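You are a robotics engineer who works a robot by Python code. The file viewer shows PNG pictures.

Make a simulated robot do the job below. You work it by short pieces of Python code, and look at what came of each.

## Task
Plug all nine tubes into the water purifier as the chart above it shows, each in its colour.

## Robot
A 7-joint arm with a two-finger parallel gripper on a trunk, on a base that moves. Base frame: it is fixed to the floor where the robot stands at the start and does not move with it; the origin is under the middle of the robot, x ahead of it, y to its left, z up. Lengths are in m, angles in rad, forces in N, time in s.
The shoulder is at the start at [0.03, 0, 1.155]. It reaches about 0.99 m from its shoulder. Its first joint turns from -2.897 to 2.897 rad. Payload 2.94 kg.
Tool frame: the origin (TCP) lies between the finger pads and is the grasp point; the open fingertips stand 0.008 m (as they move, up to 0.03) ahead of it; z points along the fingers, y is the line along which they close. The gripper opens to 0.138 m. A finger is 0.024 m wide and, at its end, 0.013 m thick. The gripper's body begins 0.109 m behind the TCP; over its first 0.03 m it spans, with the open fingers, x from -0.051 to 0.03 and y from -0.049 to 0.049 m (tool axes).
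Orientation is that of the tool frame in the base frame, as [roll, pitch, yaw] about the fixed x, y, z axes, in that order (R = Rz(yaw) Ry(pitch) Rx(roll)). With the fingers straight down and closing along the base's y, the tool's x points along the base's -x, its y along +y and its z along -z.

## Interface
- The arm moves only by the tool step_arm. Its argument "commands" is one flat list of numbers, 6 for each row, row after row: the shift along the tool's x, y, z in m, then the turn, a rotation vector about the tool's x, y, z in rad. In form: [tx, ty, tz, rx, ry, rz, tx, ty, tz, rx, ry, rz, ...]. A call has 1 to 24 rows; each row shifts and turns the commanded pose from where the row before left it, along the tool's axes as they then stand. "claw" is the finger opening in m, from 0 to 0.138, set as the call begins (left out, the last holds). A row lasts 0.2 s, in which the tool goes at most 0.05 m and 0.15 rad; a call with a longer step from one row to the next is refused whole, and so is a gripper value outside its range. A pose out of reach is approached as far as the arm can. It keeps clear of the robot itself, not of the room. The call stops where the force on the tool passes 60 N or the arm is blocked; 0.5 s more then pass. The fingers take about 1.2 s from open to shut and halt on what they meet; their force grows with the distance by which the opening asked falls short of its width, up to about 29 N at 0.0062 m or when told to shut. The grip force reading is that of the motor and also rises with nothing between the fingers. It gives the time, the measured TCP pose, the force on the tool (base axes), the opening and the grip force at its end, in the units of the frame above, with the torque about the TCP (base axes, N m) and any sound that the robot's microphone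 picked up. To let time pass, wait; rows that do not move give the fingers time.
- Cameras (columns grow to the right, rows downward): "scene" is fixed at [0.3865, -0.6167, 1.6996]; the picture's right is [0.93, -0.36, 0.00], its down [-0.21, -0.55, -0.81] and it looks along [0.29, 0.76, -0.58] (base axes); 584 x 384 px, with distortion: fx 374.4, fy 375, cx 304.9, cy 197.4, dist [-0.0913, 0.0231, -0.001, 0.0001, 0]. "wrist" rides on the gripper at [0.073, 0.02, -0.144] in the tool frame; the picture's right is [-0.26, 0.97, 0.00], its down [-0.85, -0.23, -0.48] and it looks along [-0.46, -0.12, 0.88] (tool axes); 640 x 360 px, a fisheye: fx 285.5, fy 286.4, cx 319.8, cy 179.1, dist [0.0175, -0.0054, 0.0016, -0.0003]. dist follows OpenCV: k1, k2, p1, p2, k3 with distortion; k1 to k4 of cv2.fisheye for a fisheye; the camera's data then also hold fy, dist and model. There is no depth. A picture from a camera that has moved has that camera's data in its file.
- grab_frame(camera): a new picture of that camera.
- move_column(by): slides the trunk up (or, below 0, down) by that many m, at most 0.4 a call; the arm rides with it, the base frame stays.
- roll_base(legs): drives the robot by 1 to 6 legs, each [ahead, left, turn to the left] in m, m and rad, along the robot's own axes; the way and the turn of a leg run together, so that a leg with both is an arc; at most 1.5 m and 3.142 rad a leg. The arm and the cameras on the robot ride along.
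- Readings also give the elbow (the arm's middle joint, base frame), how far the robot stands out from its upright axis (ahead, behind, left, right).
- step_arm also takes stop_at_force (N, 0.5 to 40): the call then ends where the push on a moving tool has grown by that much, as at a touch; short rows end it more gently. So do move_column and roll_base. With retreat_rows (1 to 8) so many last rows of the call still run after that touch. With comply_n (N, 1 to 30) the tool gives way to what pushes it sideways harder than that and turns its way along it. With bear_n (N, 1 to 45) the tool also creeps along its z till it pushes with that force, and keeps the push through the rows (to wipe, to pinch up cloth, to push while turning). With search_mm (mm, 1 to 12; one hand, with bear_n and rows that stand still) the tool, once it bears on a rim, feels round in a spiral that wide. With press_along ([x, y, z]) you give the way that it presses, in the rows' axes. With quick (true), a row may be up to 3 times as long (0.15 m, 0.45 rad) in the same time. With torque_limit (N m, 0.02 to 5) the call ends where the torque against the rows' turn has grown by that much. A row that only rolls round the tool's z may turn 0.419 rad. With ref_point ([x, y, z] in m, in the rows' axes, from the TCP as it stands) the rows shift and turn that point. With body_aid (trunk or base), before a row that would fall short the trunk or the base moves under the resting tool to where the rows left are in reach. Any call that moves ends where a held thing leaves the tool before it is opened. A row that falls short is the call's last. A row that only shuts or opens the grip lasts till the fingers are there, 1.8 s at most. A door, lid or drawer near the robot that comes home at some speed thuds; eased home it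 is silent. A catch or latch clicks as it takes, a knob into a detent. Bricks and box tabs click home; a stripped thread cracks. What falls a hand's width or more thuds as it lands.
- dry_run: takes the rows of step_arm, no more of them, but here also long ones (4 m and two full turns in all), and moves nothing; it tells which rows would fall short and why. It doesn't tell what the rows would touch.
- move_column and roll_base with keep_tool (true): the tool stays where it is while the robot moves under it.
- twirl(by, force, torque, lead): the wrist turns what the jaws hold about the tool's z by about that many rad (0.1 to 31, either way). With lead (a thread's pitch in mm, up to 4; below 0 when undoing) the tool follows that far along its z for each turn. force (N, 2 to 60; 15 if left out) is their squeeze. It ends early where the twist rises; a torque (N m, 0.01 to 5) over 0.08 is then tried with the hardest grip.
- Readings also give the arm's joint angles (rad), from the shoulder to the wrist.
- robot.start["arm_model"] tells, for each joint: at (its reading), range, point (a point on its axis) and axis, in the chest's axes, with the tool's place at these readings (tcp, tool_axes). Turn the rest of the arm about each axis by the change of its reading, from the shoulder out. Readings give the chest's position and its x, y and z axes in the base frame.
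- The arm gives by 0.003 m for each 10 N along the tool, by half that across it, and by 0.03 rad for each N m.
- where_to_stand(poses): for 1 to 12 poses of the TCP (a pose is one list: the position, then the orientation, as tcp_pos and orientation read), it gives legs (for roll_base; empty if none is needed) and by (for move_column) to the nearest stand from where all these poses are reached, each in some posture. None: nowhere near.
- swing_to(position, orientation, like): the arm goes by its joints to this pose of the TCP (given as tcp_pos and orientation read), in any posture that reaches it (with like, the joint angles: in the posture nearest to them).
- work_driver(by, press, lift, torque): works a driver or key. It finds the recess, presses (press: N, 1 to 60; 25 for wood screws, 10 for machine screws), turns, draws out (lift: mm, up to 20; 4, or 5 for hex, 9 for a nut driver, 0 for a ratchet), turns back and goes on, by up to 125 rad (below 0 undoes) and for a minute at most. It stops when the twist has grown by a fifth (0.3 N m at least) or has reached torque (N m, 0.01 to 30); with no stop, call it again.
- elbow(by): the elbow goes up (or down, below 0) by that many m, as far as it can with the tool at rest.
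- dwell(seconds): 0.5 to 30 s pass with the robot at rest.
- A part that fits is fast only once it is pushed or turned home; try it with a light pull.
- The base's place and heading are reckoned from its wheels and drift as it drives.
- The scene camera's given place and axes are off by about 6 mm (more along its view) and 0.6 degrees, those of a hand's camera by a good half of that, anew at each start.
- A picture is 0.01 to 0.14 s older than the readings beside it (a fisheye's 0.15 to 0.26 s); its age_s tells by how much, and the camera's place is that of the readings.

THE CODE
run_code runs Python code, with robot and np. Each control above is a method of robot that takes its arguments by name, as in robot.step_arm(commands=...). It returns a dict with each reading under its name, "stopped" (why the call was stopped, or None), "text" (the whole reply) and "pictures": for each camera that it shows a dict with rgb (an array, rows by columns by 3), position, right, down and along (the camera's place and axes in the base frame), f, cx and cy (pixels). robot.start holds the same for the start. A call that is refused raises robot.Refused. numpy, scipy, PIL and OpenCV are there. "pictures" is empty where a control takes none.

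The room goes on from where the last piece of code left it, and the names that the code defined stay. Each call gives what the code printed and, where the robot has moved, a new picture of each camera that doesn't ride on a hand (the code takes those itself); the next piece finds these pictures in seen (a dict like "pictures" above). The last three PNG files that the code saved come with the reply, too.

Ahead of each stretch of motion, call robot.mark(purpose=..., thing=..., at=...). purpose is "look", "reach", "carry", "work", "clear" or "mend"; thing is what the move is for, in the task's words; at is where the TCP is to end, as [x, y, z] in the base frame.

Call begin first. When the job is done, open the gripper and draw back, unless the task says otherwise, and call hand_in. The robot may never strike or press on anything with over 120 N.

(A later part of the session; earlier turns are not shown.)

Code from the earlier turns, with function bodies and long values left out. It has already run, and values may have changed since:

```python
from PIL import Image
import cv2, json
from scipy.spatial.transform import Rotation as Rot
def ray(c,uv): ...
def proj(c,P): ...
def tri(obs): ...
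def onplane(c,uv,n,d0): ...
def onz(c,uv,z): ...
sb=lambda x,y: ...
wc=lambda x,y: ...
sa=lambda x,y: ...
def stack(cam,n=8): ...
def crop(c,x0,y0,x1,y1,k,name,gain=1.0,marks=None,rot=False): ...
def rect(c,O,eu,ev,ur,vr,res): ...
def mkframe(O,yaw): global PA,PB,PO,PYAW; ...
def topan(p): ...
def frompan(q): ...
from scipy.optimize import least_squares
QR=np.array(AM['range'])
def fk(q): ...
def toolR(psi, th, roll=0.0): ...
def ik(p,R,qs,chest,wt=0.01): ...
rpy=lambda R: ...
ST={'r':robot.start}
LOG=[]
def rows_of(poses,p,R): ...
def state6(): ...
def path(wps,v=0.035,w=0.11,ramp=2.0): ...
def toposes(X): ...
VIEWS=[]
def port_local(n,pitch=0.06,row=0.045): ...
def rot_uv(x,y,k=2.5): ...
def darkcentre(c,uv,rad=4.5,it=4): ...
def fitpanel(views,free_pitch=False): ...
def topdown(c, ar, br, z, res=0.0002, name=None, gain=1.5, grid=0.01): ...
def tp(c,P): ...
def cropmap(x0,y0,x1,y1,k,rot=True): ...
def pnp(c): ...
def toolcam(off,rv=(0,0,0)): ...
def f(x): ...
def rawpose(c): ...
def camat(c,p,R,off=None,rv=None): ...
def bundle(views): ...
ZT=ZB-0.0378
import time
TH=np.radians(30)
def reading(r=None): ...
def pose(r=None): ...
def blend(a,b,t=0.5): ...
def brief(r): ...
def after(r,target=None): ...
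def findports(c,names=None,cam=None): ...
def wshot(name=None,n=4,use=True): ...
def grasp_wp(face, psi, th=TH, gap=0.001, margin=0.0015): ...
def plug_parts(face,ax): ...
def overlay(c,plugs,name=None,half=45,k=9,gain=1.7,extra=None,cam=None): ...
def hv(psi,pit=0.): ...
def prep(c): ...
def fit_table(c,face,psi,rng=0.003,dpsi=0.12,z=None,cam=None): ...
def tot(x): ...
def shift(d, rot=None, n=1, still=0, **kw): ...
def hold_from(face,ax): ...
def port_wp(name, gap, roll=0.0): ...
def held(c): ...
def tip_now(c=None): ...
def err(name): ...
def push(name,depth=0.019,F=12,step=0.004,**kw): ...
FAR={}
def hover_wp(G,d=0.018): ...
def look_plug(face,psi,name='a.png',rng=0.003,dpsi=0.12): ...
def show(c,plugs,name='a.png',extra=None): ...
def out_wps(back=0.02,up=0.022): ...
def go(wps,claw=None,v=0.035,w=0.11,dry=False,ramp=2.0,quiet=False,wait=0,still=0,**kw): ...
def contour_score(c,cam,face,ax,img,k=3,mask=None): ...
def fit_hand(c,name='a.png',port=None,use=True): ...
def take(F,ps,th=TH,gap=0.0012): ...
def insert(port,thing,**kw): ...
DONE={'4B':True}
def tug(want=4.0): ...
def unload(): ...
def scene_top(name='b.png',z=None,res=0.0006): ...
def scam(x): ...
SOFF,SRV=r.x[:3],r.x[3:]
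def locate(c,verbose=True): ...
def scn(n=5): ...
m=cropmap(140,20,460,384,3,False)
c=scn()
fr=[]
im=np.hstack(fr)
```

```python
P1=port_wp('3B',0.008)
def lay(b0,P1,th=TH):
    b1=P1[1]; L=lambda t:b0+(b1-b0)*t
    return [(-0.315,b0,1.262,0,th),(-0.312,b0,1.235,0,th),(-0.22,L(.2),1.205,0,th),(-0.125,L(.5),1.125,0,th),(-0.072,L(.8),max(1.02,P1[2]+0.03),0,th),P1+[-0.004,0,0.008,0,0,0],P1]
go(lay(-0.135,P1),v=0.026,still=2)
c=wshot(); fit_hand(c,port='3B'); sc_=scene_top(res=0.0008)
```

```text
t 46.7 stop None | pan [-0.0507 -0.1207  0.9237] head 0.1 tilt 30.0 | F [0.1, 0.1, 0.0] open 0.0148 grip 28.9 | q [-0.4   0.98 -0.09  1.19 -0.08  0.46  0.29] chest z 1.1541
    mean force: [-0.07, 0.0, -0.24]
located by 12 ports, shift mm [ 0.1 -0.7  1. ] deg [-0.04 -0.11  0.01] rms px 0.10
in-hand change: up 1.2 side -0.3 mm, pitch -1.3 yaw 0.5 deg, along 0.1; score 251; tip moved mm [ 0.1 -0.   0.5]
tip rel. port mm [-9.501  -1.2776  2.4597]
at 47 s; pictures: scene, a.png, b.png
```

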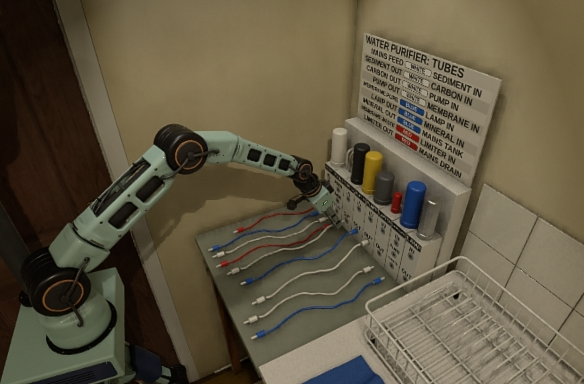

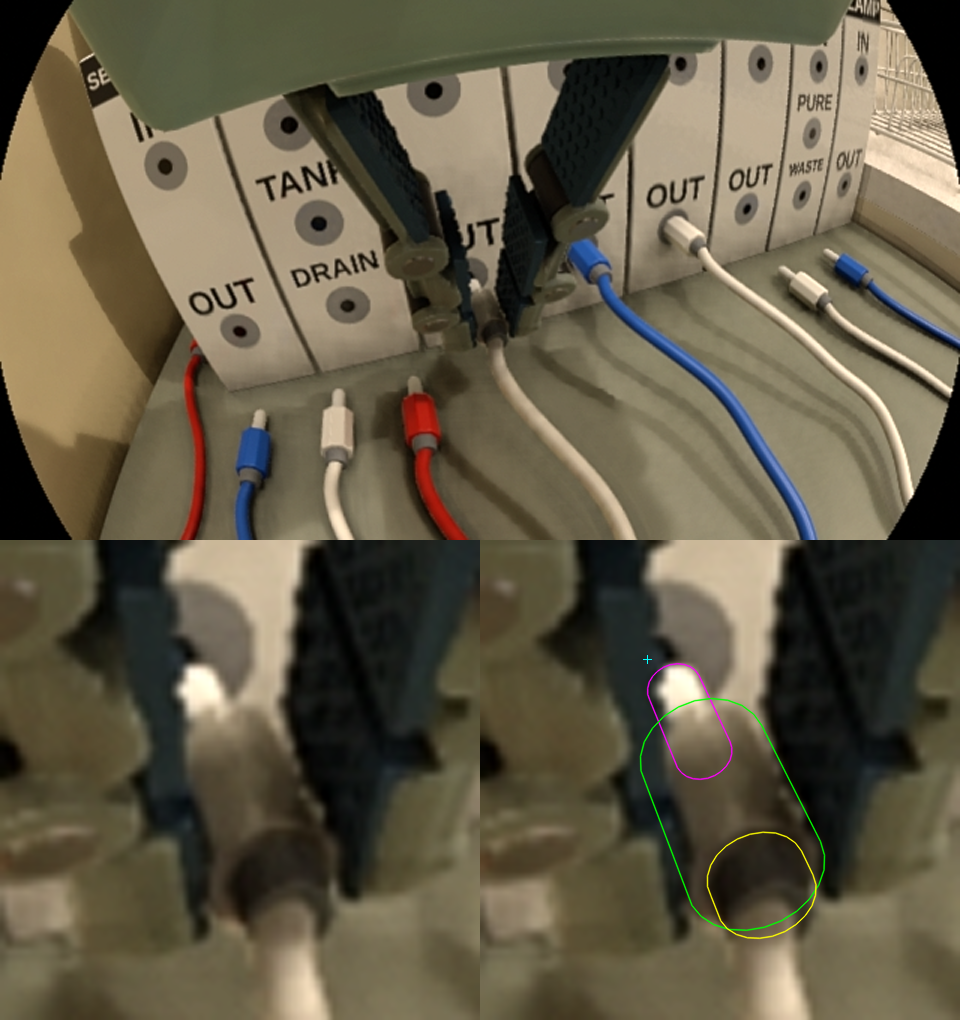

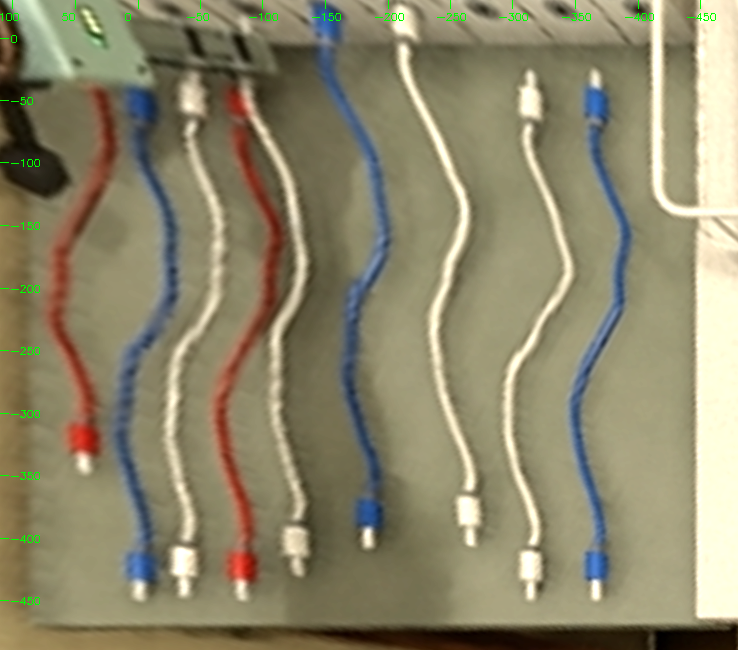

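```python
def tug(want=3.5):
    Fa=np.array(ST['r']['contact_force'])@PA; p0=reading()[0]
    if Fa>2.0: print('already pulling %.1f N'%Fa); unload(); return True
    d=float(np.clip((want-Fa)*0.00055,0.001,0.013)); r=shift([-d,0,0],n=2); Fa=np.array(r['contact_force'])@PA; mv=(p0-reading()[0])@PA
    print('pull %.1f N after %.1f mm asked, hand moved %.1f mm'%(Fa,d*1e3,mv*1e3)); unload(); return True
def insert(port,thing,depth=0.0235,F=21):
    robot.mark(purpose='work',thing=thing,at=frompan(port_wp(port,-0.015)[:3]).tolist())
    r=push(port,depth=depth,F=F); ok='snap' in r['text']; DONE[port]=ok; ST['est']=reading()
    if ok: tug()
    return ok
def reach_far(key,thing,via,claw=0.030,th=TH):
    F,ps=FAR[key]; G=grasp_wp(F[:2],ps,th,gap=0.0012,margin=0.001)
    robot.mark(purpose='reach',thing=thing,at=frompan(G[:3]).tolist())
    go(out_wps()+via+[hover_wp(G)],claw=claw,wait=1,v=0.035,still=2)
    return look_plug(F[:2],ps)
T1=np.radians(35)
if insert('3B','white tube into CARBON OUT'):
    F,ps=reach_far('B1','blue tube',[(-0.08,-0.04,0.935,0,np.radians(33))],th=np.radians(33))
```

```text
t 49.2 stop stopped in row 9: the force on the tool changed by as much as was asked; the commanded pose now lies on the row's line, as far along as the tool got | pan [-0.0276 -0.1199  0.9217] head 0.0 tilt 29.5 | F [-5.7, -1.6, 3.3] open 0.0148 grip 29.1 | q [-0.38  1.07 -0.08  1.01 -0.07  0.56  0.28] chest z 1.156
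    heard: snap / stopped in row 9: the force on the tool changed by as much as was asked; the commanded pose now lies on the row's line, as far along as the tool got
tip rel. port mm [13.9625  0.1112 -1.6863] torque [-0.06, 0.06, -0.01]
t 49.9 stop None | pan [-0.028  -0.12    0.9214] head -0.2 tilt 30.4 | F [5.9, -0.2, 0.2] open 0.0148 grip 29.0 | q [-0.39  1.05 -0.09  1.05 -0.08  0.52  0.28] chest z 1.1544
pull 5.8 N after 5.2 mm asked, hand moved 0.4 mm
t 52.9 stop None | pan [-0.078  -0.0006  0.9114] head 0.5 tilt 32.6 | F [-0.5, 0.0, 0.3] open 0.0295 grip 0.0 | q [-0.68  1.02 -0.24  1.18 -0.1   0.43  0.54] chest z 1.1544
    mean force: [0.2, -0.11, 0.07]
located by 10 ports, shift mm [-0.2  0.1  1.1] deg [-0.03  0.   -0.  ] rms px 0.22
plug [-0.0442 -0.0016  0.867 ] heading -0.5 score 312
at 53 s; pictures: scene, a.png
```

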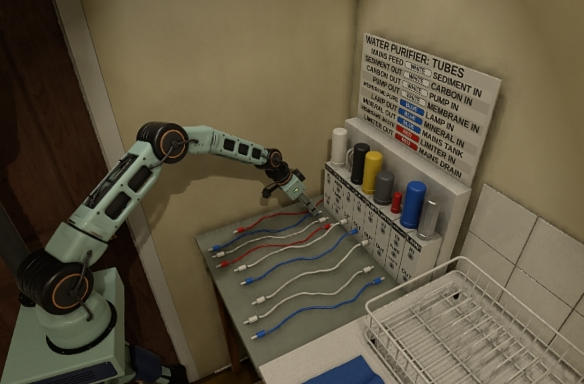

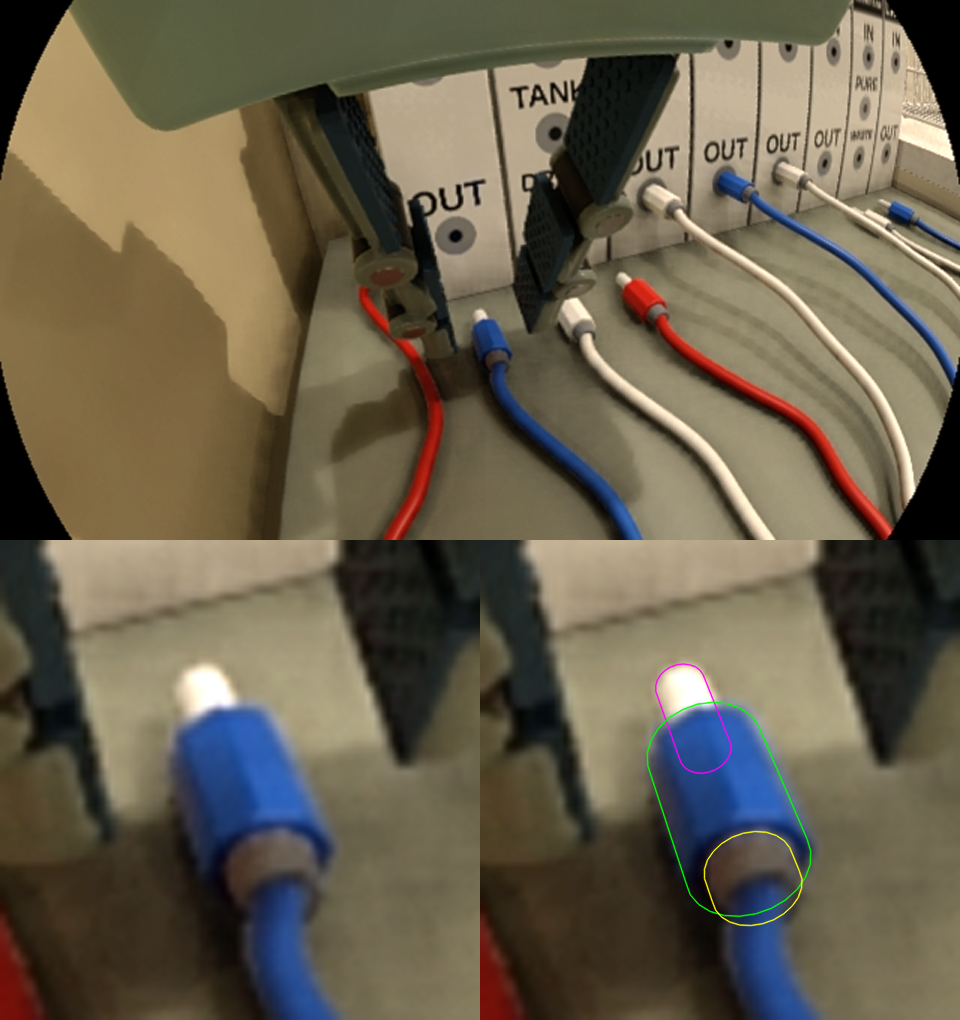

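```python
c=VIEWS[-1]; topdown(c['cam'],(-0.13,0.02),(-0.06,0.10),ZT+0.004,res=0.00025,name='a.png');
```

```text
at 53 s; pictures: a.png
```

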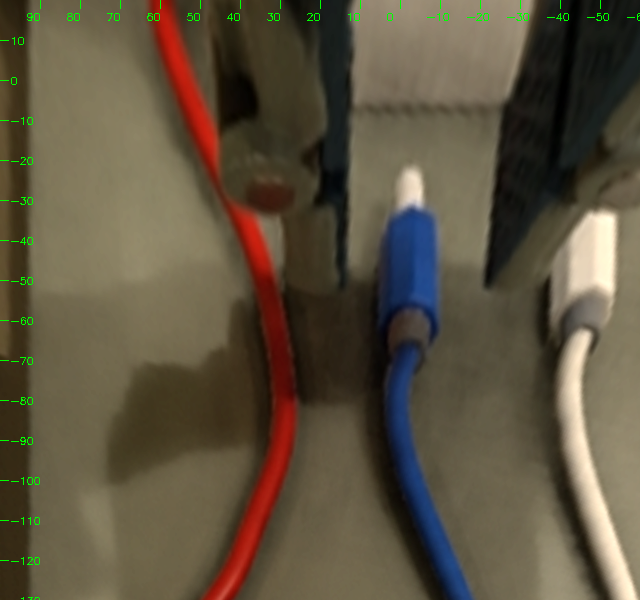

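```python
_path=path
def path(wps,v=0.035,w=0.11,ramp=2.0):
    if ramp>=0: return _path(wps,v,w,ramp)
    k=int(-ramp); X=_path(wps,v,w,0.0); s=state6()      # box filter over k rows, so that a hanging tube does not swing
    Y=np.vstack([[s]*(k-1),X,[X[-1]]*(k-1)]); return np.array([Y[i:i+k].mean(0) for i in range(len(Y)-k+1)])
def take(F,ps,th=TH,gap=0.0012,claw=None):
    G=grasp_wp(F[:2],ps,th,gap=gap,margin=0.001); r=go([G],v=0.012,ramp=1.0,claw=claw); hold_from(frompan(F),hv(ps)); return G
def close():
    r=robot.step_arm(commands=[0]*6,claw=0.0); after(r,pose()); print('closed',r['opening'],r['grip_force'],r['contact_force']); return 0.0125<r['opening']<0.017
def lay(P1,b0,th):
    b1=P1[1]; L=lambda t:b0+(b1-b0)*t
    return [(-0.312,b0,1.235,0,th),(-0.22,L(.2),1.205,0,th),(-0.125,L(.5),1.125,0,th),(-0.072,L(.8),max(1.02,P1[2]+0.03),0,th),P1+[-0.004,0,0.008,0,0,0],P1]
th=np.radians(33)
G=take(F,ps,th,claw=0.024); P1=port_wp('8B',0.008)
if close():
    robot.mark(purpose='carry',thing='blue tube to LAMP OUT',at=frompan(P1[:3]).tolist())
    go([(-0.095,G[1],1.02,0,th),(-0.18,-0.005,1.16,0,th),(-0.295,-0.012,1.265,0,th),(-0.315,-0.07,1.30,0,th),(-0.315,-0.405,1.29,0,th)],v=0.048,ramp=-5)
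    c=scn(1); crop(c,140,20,460,384,2,'a.png',1.5)
```

```text
t 53.9 stop None | pan [-0.07   -0.0004  0.8923] head -0.4 tilt 33.2 | F [0.6, -0.1, -0.3] open 0.0235 grip 0.0 | q [-0.68  1.08 -0.26  1.15 -0.09  0.41  0.56] chest z 1.1545
in hand [-0.0082  0.      0.0359] plug pitch in hand 33.1
closed 0.0146 29.2 [-0.1, 0.0, -0.1]
t 60.9 stop None | pan [-0.3163 -0.4085  1.2887] head -0.3 tilt 33.0 | F [0.3, -0.1, -1.3] open 0.0146 grip 29.2 | q [-1.35  0.23 -1.86  1.71  0.61  1.07 -0.78] chest z 1.1544
at 62 s; pictures: scene, a.png
```

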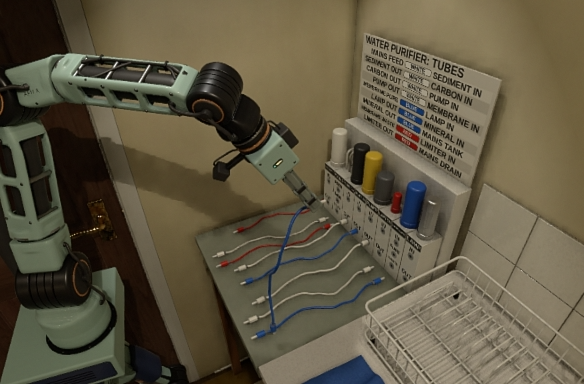

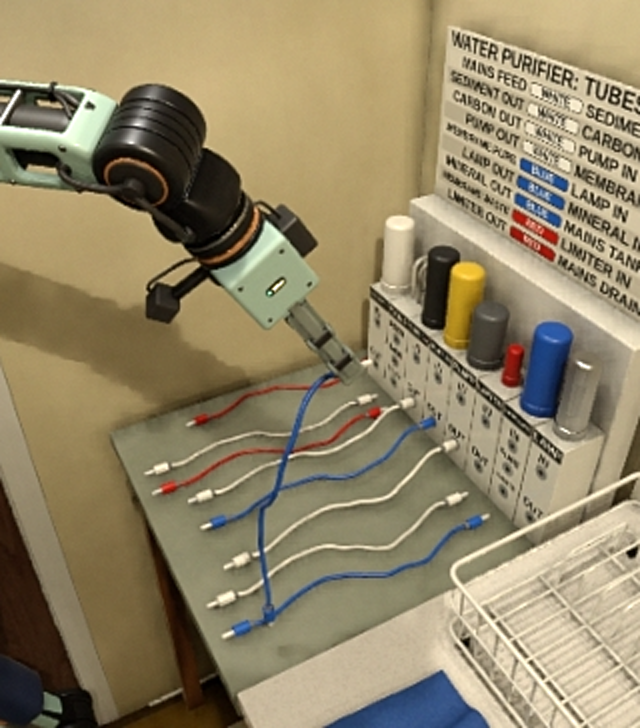

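```python
m=cropmap(140,20,460,384,2,False)
for b in (-0.39,-0.405,-0.42): print(topan(onplane(c,[m(269,612),m(270,626)],PB,PO@PB+b)).round(3).tolist())
print('elbow',topan(np.array(ST['r']['elbow'])))
X=go(lay(P1,-0.407,th),v=0.03,dry=True)
ch=np.array(ST['r']['chest position']); q=np.array(ST['r']['joint angles'])
def simulate(X,q,every=3):
    ch=np.array(ST['r']['chest position'])
    for i,(p,R) in enumerate(toposes(X)):
        def f(z):
            a,B,_=fk(z); return np.r_[(a+ch-p)*30,Rot.from_matrix(B@R.T).as_rotvec()*6,0.05*(z-q)]
        r=least_squares(f,np.clip(q,QR[:,0]+1e-3,QR[:,1]-1e-3),bounds=(QR[:,0],QR[:,1])); q=r.x
        if i%every==0 or i==len(X)-1: print(i,q.round(2),'elbow',topan(fk(q)[2][3]+ch).round(2),'err %.3f'%np.linalg.norm(r.fun[:6]))
    return q
simulate(X,q);
```

```text
[[-0.392, -0.39, 0.91], [-0.392, -0.39, 0.88]]
[[-0.398, -0.405, 0.932], [-0.398, -0.405, 0.904]]
[[-0.403, -0.42, 0.955], [-0.404, -0.42, 0.927]]
elbow [-0.7445 -0.1982  1.5089]
19 rows; every row is in reach
0 [-1.36  0.23 -1.86  1.73  0.62  1.04 -0.79] elbow [-0.74 -0.19  1.51] err 0.000
3 [-1.    0.29 -1.49  1.79  0.75  0.92 -0.89] elbow [-0.71 -0.19  1.5 ] err 0.001
6 [-0.65  0.54 -1.22  1.58  0.97  0.99 -0.93] elbow [-0.62 -0.18  1.46] err 0.000
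9 [-0.49  0.73 -1.08  1.43  1.11  0.97 -0.94] elbow [-0.55 -0.19  1.41] err 0.000
12 [-0.39  0.9  -0.97  1.32  1.22  0.9  -0.96] elbow [-0.51 -0.2   1.36] err 0.000
15 [-0.33  1.04 -0.88  1.27  1.32  0.81 -1.02] elbow [-0.48 -0.22  1.32] err 0.000
18 [-0.28  1.15 -0.82  1.2   1.39  0.75 -1.05] elbow [-0.46 -0.23  1.28] err 0.000
at 62 s; pictures: scene
```

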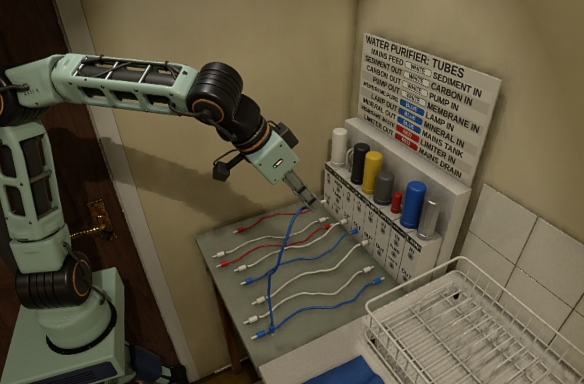

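```python
W=lay(P1,-0.407,th); W[0]=(-0.33,-0.407,1.238,0,th)
go(W,v=0.03,still=2)
c=wshot(); fit_hand(c,port='8B')
```

```text
t 67.0 stop None | pan [-0.052  -0.4192  0.9213] head -0.2 tilt 32.9 | F [-0.6, 0.2, 0.8] open 0.0146 grip 28.5 | q [-0.25  1.11 -0.74  1.21  1.31  0.7  -1.03] chest z 1.1538
    mean force: [0.04, 0.08, -0.34]
located by 5 ports, shift mm [0.6 0.7 1. ] deg [ 0.02 -0.   -0.01] rms px 0.02
in-hand change: up 0.8 side 0.0 mm, pitch -0.4 yaw -1.8 deg, along -0.1; score 278; tip moved mm [-0.1 -0.9  0.6]
tip rel. port mm [-9.2374  0.5097 -0.7476]
at 67 s; pictures: scene, a.png
```

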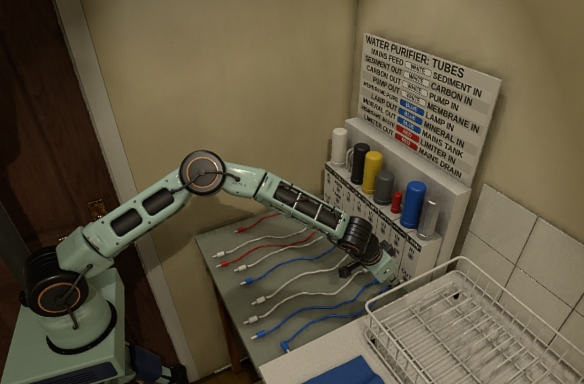

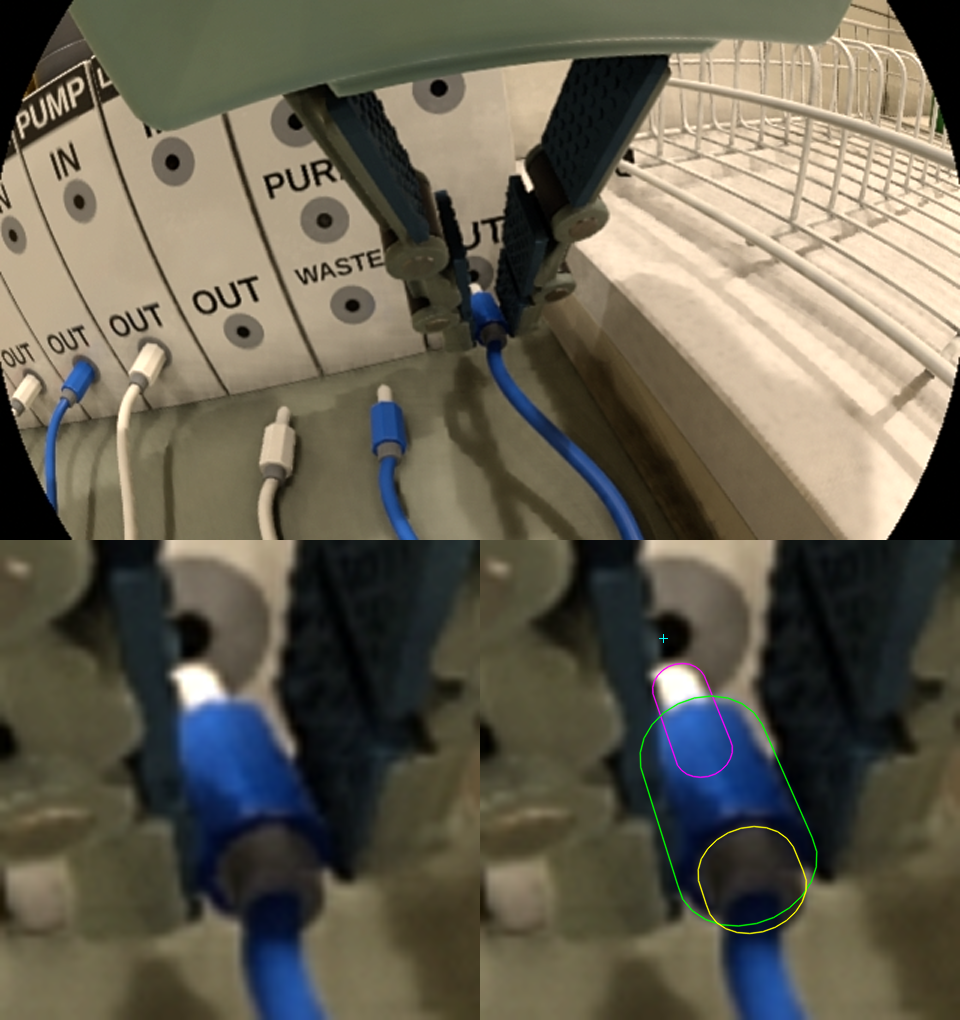

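```python
if insert('8B','blue tube into LAMP OUT'):
    F,ps=reach_far('B3','blue tube',[(-0.085,-0.385,0.935,0,TH)],claw=0.026)
    sc_=scene_top(res=0.0007)
```

```text
t 69.6 stop stopped in row 9: the force on the tool changed by as much as was asked; the commanded pose now lies on the row's line, as far along as the tool got | pan [-0.0285 -0.4206  0.9237] head -0.0 tilt 32.4 | F [-5.7, -0.2, 1.1] open 0.0146 grip 29.0 | q [-0.22  1.18 -0.76  1.05  1.24  0.75 -0.9 ] chest z 1.1545
    heard: snap / stopped in row 9: the force on the tool changed by as much as was asked; the commanded pose now lies on the row's line, as far along as the tool got
tip rel. port mm [13.5808 -1.422   0.1329] torque [0.0, 0.1, 0.01]
t 70.2 stop None | pan [-0.029  -0.4205  0.9234] head -0.1 tilt 33.4 | F [6.3, -1.7, -1.2] open 0.0146 grip 28.2 | q [-0.22  1.16 -0.74  1.08  1.26  0.73 -0.94] chest z 1.154
pull 6.0 N after 5.0 mm asked, hand moved 0.5 mm
t 72.9 stop None | pan [-0.0775 -0.3623  0.9114] head -1.1 tilt 29.9 | F [0.6, -0.3, 1.2] open 0.0256 grip 0.1 | q [-0.38  1.06 -0.74  1.35  1.25  0.64 -0.96] chest z 1.1532
    mean force: [-0.17, 0.03, 0.05]
located by 5 ports, shift mm [ 1.1  0.  -1.1] deg [0.01 0.06 0.02] rms px 0.07
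plug [-0.0443 -0.3655  0.867 ] heading -0.0 score 341
at 73 s; pictures: scene, a.png, b.png
```

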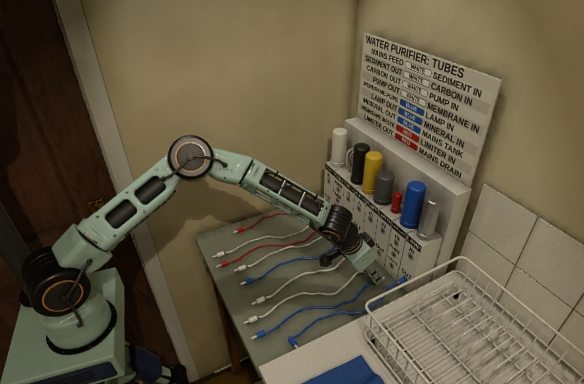

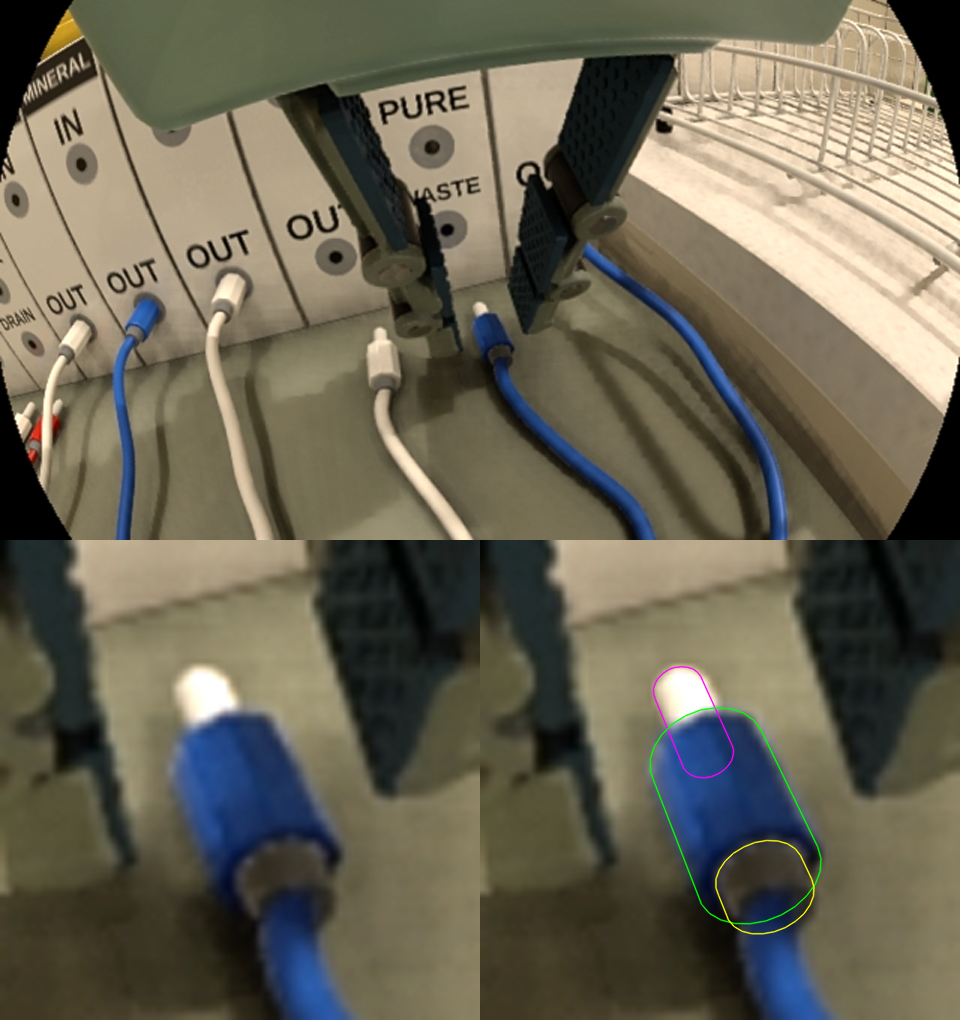

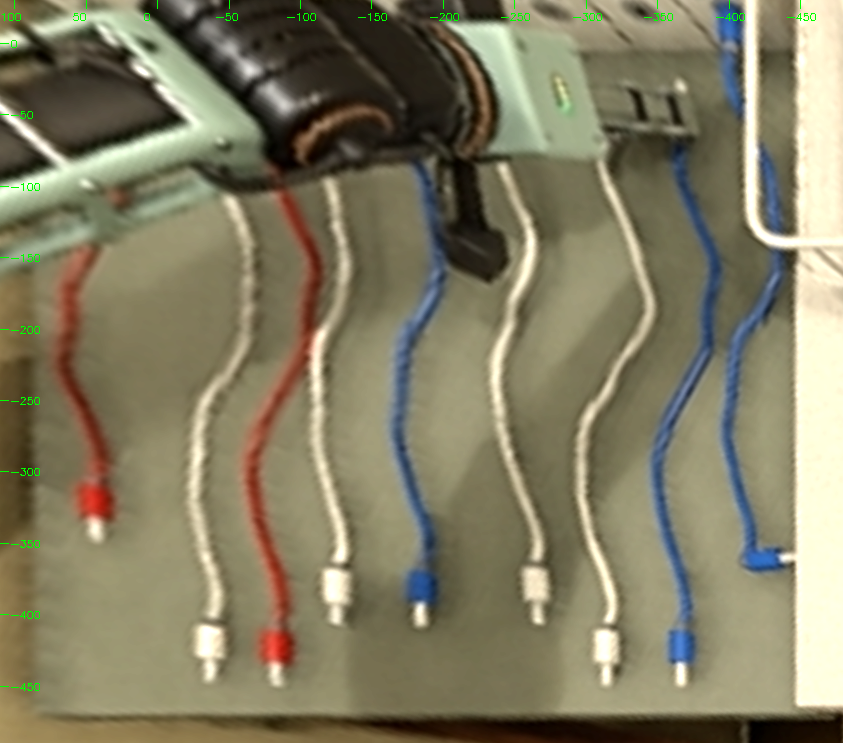

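```python
G=take(F,ps); P1=port_wp('8T',0.008)
if close():
    robot.mark(purpose='carry',thing='blue tube to LAMP IN',at=frompan(P1[:3]).tolist())
    go([(G[0]-0.006,G[1]-0.004,G[2]+0.045,0,TH),(-0.068,-0.402,0.998,0,TH),P1],v=0.025,still=2)
    c=wshot(); fit_hand(c,port='8T')
```

```text
t 73.8 stop None | pan [-0.0699 -0.3656  0.8926] head -0.3 tilt 29.7 | F [0.0, -0.3, -0.8] open 0.0256 grip 0.1 | q [-0.35  1.11 -0.71  1.29  1.26  0.64 -0.97] chest z 1.1532
in hand [-0.0096  0.      0.0353] plug pitch in hand 29.9
closed 0.0147 28.7 [0.0, 0.7, -1.1]
t 76.9 stop None | pan [-0.0484 -0.4207  1.0133] head -0.2 tilt 30.1 | F [0.3, 0.5, -1.2] open 0.0147 grip 29.2 | q [-0.25  1.03 -0.82  1.08  1.1   0.9  -0.8 ] chest z 1.1528
    mean force: [0.1, 0.01, -0.62]
located by 9 ports, shift mm [ 0.8 -0.1 -0.5] deg [-0.06 -0.02 -0.06] rms px 0.04
in-hand change: up -0.5 side -0.7 mm, pitch 1.0 yaw 0.4 deg, along -0.4; score 255; tip moved mm [-0.4 -0.5  0. ]
tip rel. port mm [-7.1216 -0.9951 -1.0126]
at 77 s; pictures: scene, a.png
```

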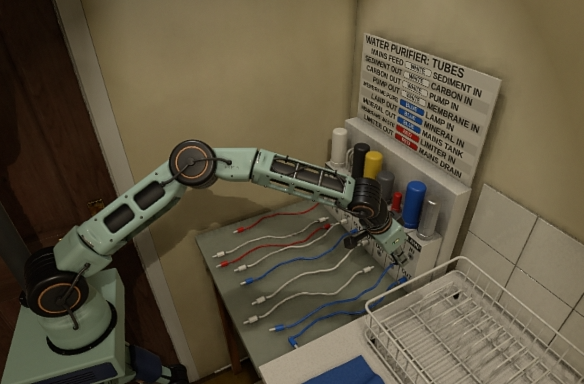

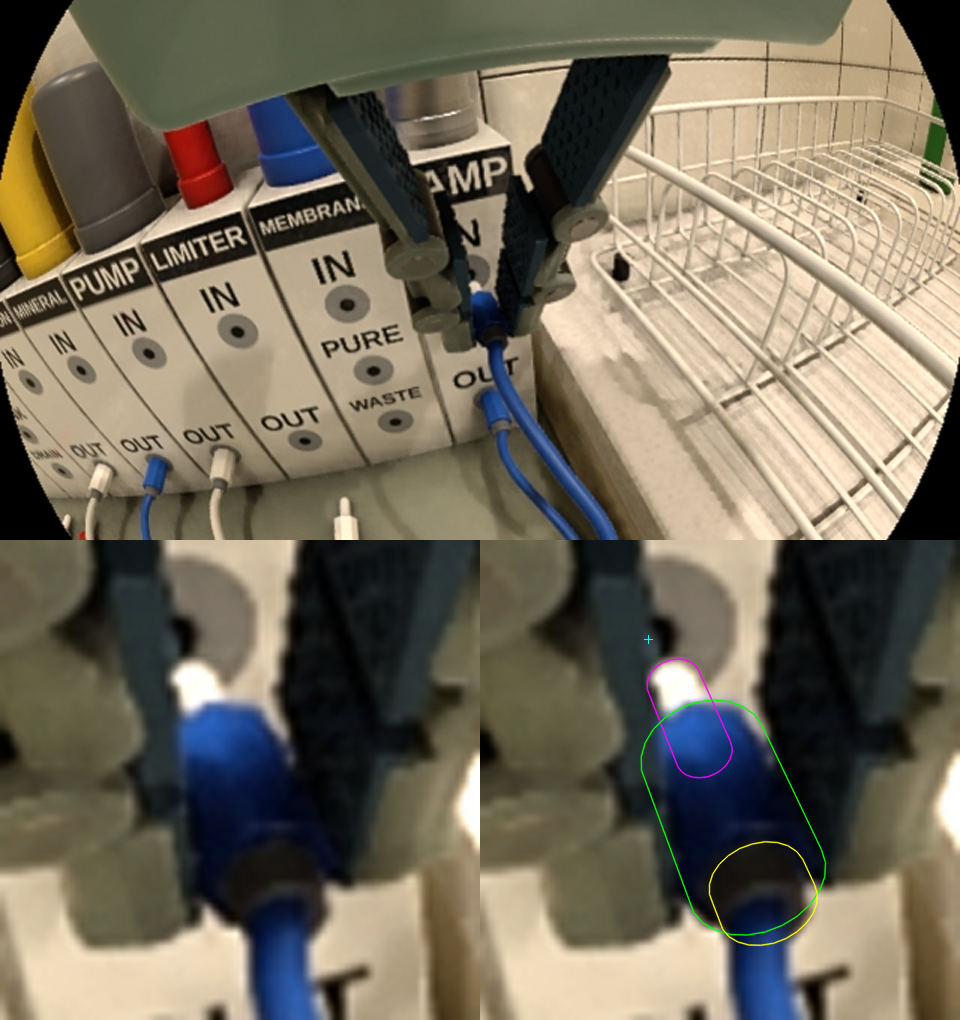

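```python
if insert('8T','blue tube into LAMP IN'):
    F,ps=reach_far('W3','white tube',[(-0.075,-0.37,1.035,0,TH),(-0.085,-0.32,0.97,0,np.radians(34))],claw=0.028,th=T1)
```

```text
t 79.0 stop None | pan [-0.0285 -0.4193  1.0135] head -0.0 tilt 28.9 | F [-18.1, -1.7, -0.3] open 0.0147 grip 29.1 | q [-0.2   1.12 -0.84  0.87  1.06  0.98 -0.67] chest z 1.1508
    heard: snap
tip rel. port mm [12.4699  0.24   -1.0751] torque [-0.04, 0.37, -0.07]
t 79.9 stop None | pan [-0.0265 -0.4187  1.0131] head -0.0 tilt 30.3 | F [7.5, -3.5, -0.9] open 0.0147 grip 28.2 | q [-0.23  1.1  -0.86  0.95  1.11  0.94 -0.73] chest z 1.154
pull 7.0 N after 11.9 mm asked, hand moved -2.0 mm
t 83.5 stop None | pan [-0.081  -0.3137  0.9107] head -0.9 tilt 34.5 | F [0.2, -0.2, -0.1] open 0.0274 grip 0.1 | q [-0.45  0.99 -0.66  1.49  1.41  0.48 -1.11] chest z 1.1547
    mean force: [0.26, 0.02, -0.69]
located by 7 ports, shift mm [ 0.8  1.3 -0.7] deg [-0.04  0.06 -0.05] rms px 0.04
plug [-0.0444 -0.3138  0.867 ] heading -1.9 score 286
at 83 s; pictures: scene, a.png
```

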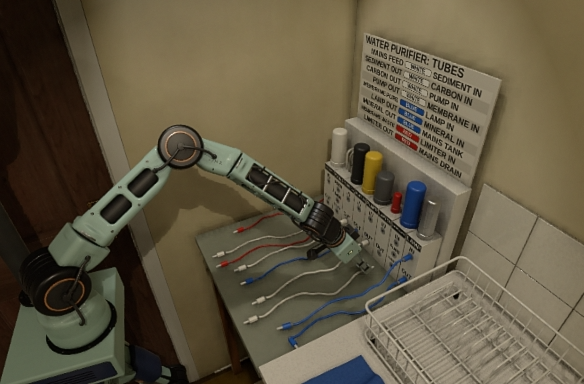

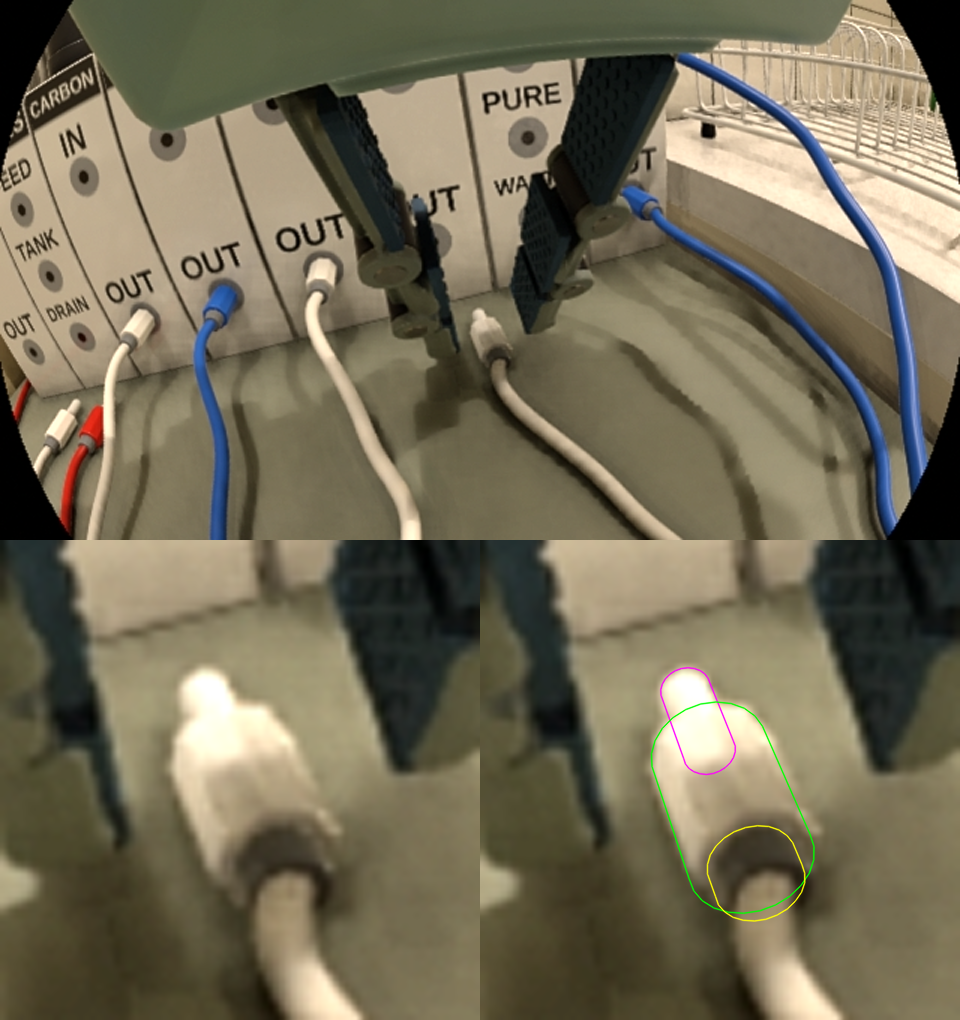

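```python
th=T1; Gs=grasp_wp(F[:2],ps,th)
def lift(G,b0,b1,th):
    sg=np.sign(b1-b0)
    return [(-0.095,G[1],1.02,0,th),(-0.18,(G[1]+b0)/2,1.16,0,th),(-0.295,b0+0.005*sg,1.265,0,th),(-0.315,b0+0.06*sg,1.30,0,th),(-0.32,b1,1.29,0,th)]
Pw=np.array([-0.052,0,0.921,0,th,0])
X=path(lift(Gs,-0.315,0.005,th)+lay(Pw,0.005,th),0.048,0.11,2); print('elbow now',topan(np.array(ST['r']['elbow'])))
simulate(X,np.array(ST['r']['joint angles']),2);
```

```text
elbow now [-0.4923 -0.1735  1.3315]
0 [-0.47  0.97 -0.69  1.49  1.37  0.51 -1.07] elbow [-0.5  -0.17  1.34] err 0.000
2 [-0.55  0.84 -0.81  1.52  1.23  0.61 -0.96] elbow [-0.53 -0.16  1.38] err 0.000
4 [-0.67  0.67 -0.96  1.6   1.07  0.7  -0.85] elbow [-0.58 -0.15  1.42] err 0.000
6 [-0.88  0.46 -1.16  1.71  0.87  0.76 -0.75] elbow [-0.65 -0.16  1.47] err 0.000
8 [-1.39  0.32 -1.67  1.82  0.69  0.85 -0.66] elbow [-0.73 -0.16  1.5 ] err 0.001
10 [-1.72  0.49 -2.09  1.81  0.77  1.08 -0.64] elbow [-0.77 -0.1   1.48] err 0.000
12 [-1.82  0.64 -2.09  1.79  0.82  1.13 -0.48] elbow [-0.79 -0.05  1.45] err 0.000
14 [-1.86  0.77 -2.02  1.7   0.86  1.18 -0.28] elbow [-0.81 -0.01  1.42] err 0.000
16 [-1.86  0.87 -1.93  1.62  0.91  1.2  -0.12] elbow [-0.81  0.02  1.39] err 0.000
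18 [-1.69  0.92 -1.75  1.61  1.01  1.09 -0.17] elbow [-0.76  0.03  1.38] err 0.000
20 [-1.41  1.   -1.57  1.4   1.11  1.06 -0.17] elbow [-0.68  0.03  1.35] err 0.000
22 [-1.22  1.13 -1.43  1.25  1.2   0.99 -0.17] elbow [-0.62  0.02  1.31] err 0.000
24 [-1.11  1.26 -1.33  1.15  1.29  0.88 -0.17] elbow [-0.58  0.01  1.26] err 0.000
26 [-1.06  1.38 -1.26  1.12  1.36  0.78 -0.18] elbow [-0.56  0.01  1.21] err 0.000
27 [-1.04  1.41 -1.25  1.08  1.37  0.77 -0.17] elbow [-0.55  0.01  1.2 ] err 0.000
at 83 s; pictures: none, as the robot has not moved
```

```python
r=robot.elbow(by=0.08); after(r,pose()); brief(r); print('elbow now',topan(np.array(r['elbow'])))
X=path(lift(Gs,-0.315,0.005,th)+lay(Pw,0.005,th),0.048,0.11,2)
simulate(X,np.array(ST['r']['joint angles']),4);
F,ps=look_plug(F[:2],ps)
```

```text
t 84.7 stop None | pan [-0.0801 -0.313   0.911 ] head -1.0 tilt 34.5 | F [0.0, -0.3, -0.5] open 0.0274 grip 0.0 | q [-0.22  0.89 -0.28  1.49  0.95  0.28 -0.87] chest z 1.1537
    out of reach, approached as far as the arm can: row 1
elbow now [-0.4985 -0.2379  1.3551]
0 [-0.24  0.86 -0.31  1.49  0.93  0.31 -0.85] elbow [-0.51 -0.23  1.36] err 0.000
4 [-0.43  0.53 -0.57  1.61  0.71  0.55 -0.64] elbow [-0.6  -0.21  1.45] err 0.000
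8 [-0.68  0.01 -0.71  1.82  0.15  0.71 -0.25] elbow [-0.76 -0.26  1.51] err 0.000
12 [-0.74 -0.15 -0.32  1.79 -0.25  0.91  0.36] elbow [-0.81 -0.27  1.51] err 0.000
16 [-0.91  0.08 -0.12  1.62 -0.43  0.99  0.82] elbow [-0.75 -0.21  1.51] err 0.000
20 [-0.72  0.45 -0.12  1.4  -0.32  0.77  0.66] elbow [-0.64 -0.15  1.46] err 0.000
24 [-0.61  0.87 -0.11  1.16 -0.29  0.57  0.63] elbow [-0.53 -0.12  1.36] err 0.000
27 [-0.61  1.05 -0.13  1.09 -0.3   0.46  0.67] elbow [-0.5  -0.11  1.3 ] err 0.000
located by 7 ports, shift mm [ 0.2  0.4 -0.8] deg [-0.01  0.08 -0.09] rms px 0.06
plug [-0.0445 -0.3138  0.867 ] heading -0.2 score 291
at 85 s; pictures: scene, a.png
```

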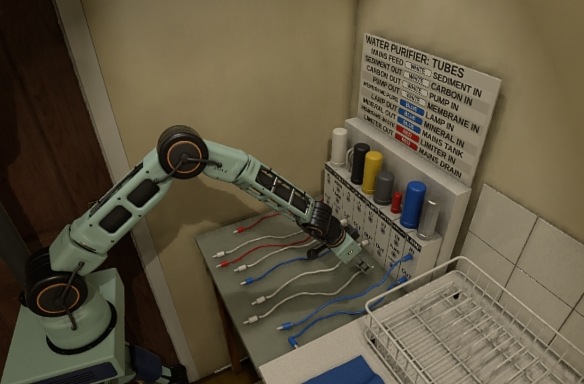

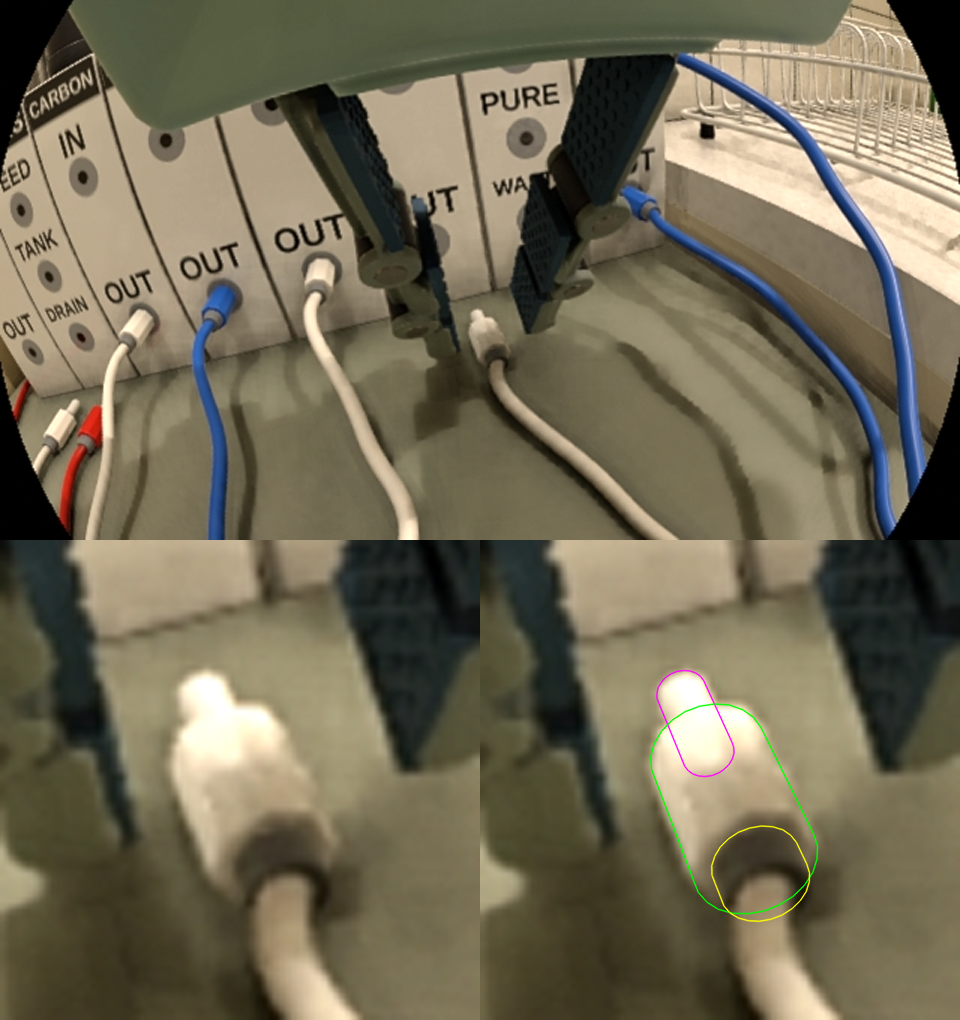

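```python
def lift(G,b0,b1,th):
    sg=np.sign(b1-b0)
    return [(-0.095,G[1],1.02,0,th),(-0.18,(G[1]+b0)/2,1.16,0,th),(-0.295,b0+0.005*sg,1.265,0,th),(-0.32,b0+0.06*sg,1.298,0,th),(-0.345,b1,1.28,0,th)]
def lay(P1,b0,th):
    b1=P1[1]; L=lambda t:b0+(b1-b0)*t
    return [(-0.32,b0,1.244,0,th),(-0.22,L(.2),1.205,0,th),(-0.125,L(.5),1.125,0,th),(-0.072,L(.8),max(1.02,P1[2]+0.03),0,th),P1+[-0.004,0,0.008,0,0,0],P1]
G=take(F,ps,th); P1=port_wp('1B',0.008)
if close():
    robot.mark(purpose='carry',thing='white tube to SEDIMENT OUT',at=frompan(P1[:3]).tolist())
    r=go(lift(G,-0.312,0.006,th),v=0.046,ramp=-5); e=topan(np.array(r['elbow'])); print('elbow',e)
    if not r['stopped'] and e[1]<-0.1:
        go(lay(P1,0.006,th),v=0.03,still=2)
        c=wshot(); fit_hand(c,port='1B'); sc_=scene_top(res=0.0008)
```

```text
t 85.7 stop None | pan [-0.0702 -0.3132  0.8916] head -0.4 tilt 35.0 | F [0.1, -0.3, -0.4] open 0.0274 grip 0.1 | q [-0.19  0.94 -0.24  1.44  0.96  0.26 -0.9 ] chest z 1.1537
in hand [-0.0075  0.      0.0359] plug pitch in hand 35.0
closed 0.0149 29.0 [-0.3, -0.2, -0.2]
t 92.3 stop None | pan [-0.3453  0.0067  1.2826] head -0.0 tilt 35.1 | F [0.4, -0.2, 0.5] open 0.0149 grip 29.2 | q [-1.88  0.99 -2.07  1.66  1.01  1.32 -0.18] chest z 1.1552
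elbow [-0.8215  0.0434  1.366 ]
at 93 s; pictures: scene
```

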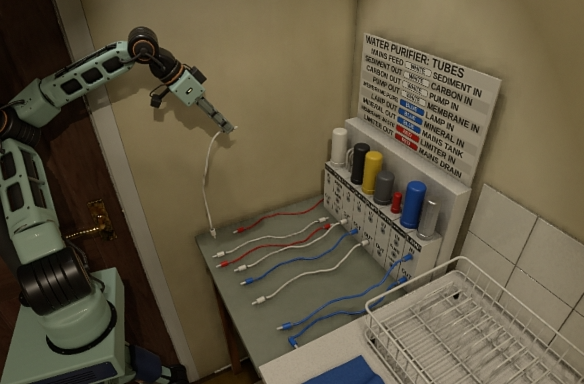

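```python
print(LOG[-1]); print(LOG[-2][-300:])
robot.mark(purpose='carry',thing='white tube to SEDIMENT OUT',at=frompan(P1[:3]).tolist())
r=robot.elbow(by=0.13); after(r,pose()); brief(r); print('elbow now',topan(np.array(r['elbow'])))
X=path(lay(P1,0.006,th),0.03,0.11,2); simulate(X,np.array(r['joint angles']),3);
```

```text
t: 92.3
tcp_pos: [0.5146, 0.3177, 1.2826]
orientation: [-3.141, 0.612, -3.005]
contact_force: [0.4, -0.2, 0.5]
wrist_torque: [-0.01, -0.03, -0.03]
opening: 0.0149
grip_force: 29.2
joint angles: [-1.883, 0.993, -2.068, 1.665, 1.014, 1.321, -0.185]
elbow: [0.0379, 0.2892, 1.366]
joints allow a turn about the tool's z of: [3.316, 0.0]
trunk travel left (down, up): [-0.374, 0.079]
robot x, y, heading: [0.0682, -0.002, 0.003]
stands out: [0.474, 0.283, 0.369, 0.283]
chest position: [0.0692, -0.0001, 1.1552]
chest axes: [[1.0, 0.0008, -0.0001], [-0.0008, 1.0, -0.0002], [0.0001, 0.0002, 1.0]]
oints allow a turn about the tool's z of: [4.014, -3.84]
trunk travel left (down, up): [-0.374, 0.079]
robot x, y, heading: [0.0682, -0.0021, 0.003]
stands out: [0.79, 0.283, 0.283, 0.283]
chest position: [0.0697, 0.0003, 1.1537]
chest axes: [[1.0, 0.0008, 0.0], [-0.0008, 1.0, 0.0], [0.0, 0.0, 1.0]]
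t 93.4 stop None | pan [-0.3462  0.0067  1.2836] head 0.1 tilt 35.1 | F [-0.5, 0.2, -0.1] open 0.0149 grip 28.9 | q [-1.88  0.99 -2.07  1.66  1.01  1.32 -0.19] chest z 1.1552
    out of reach, approached as far as the arm can: row 1
elbow now [-0.8215  0.0434  1.366 ]
0 [-1.88  1.   -2.05  1.68  1.03  1.3  -0.19] elbow [-0.82  0.04  1.36] err 0.000
3 [-1.73  1.02 -1.89  1.65  1.12  1.2  -0.23] elbow [-0.77  0.05  1.35] err 0.000
6 [-1.48  1.06 -1.73  1.46  1.2   1.16 -0.22] elbow [-0.7   0.04  1.33] err 0.000
9 [-1.29  1.15 -1.6   1.31  1.29  1.1  -0.2 ] elbow [-0.64  0.04  1.3 ] err 0.000
12 [-1.17  1.27 -1.5   1.2   1.37  1.01 -0.19] elbow [-0.59  0.03  1.26] err 0.000
15 [-1.1   1.39 -1.41  1.14  1.45  0.91 -0.2 ] elbow [-0.57  0.02  1.22] err 0.000
18 [-1.06  1.47 -1.37  1.08  1.49  0.84 -0.18] elbow [-0.56  0.01  1.18] err 0.000
at 94 s; pictures: scene
```

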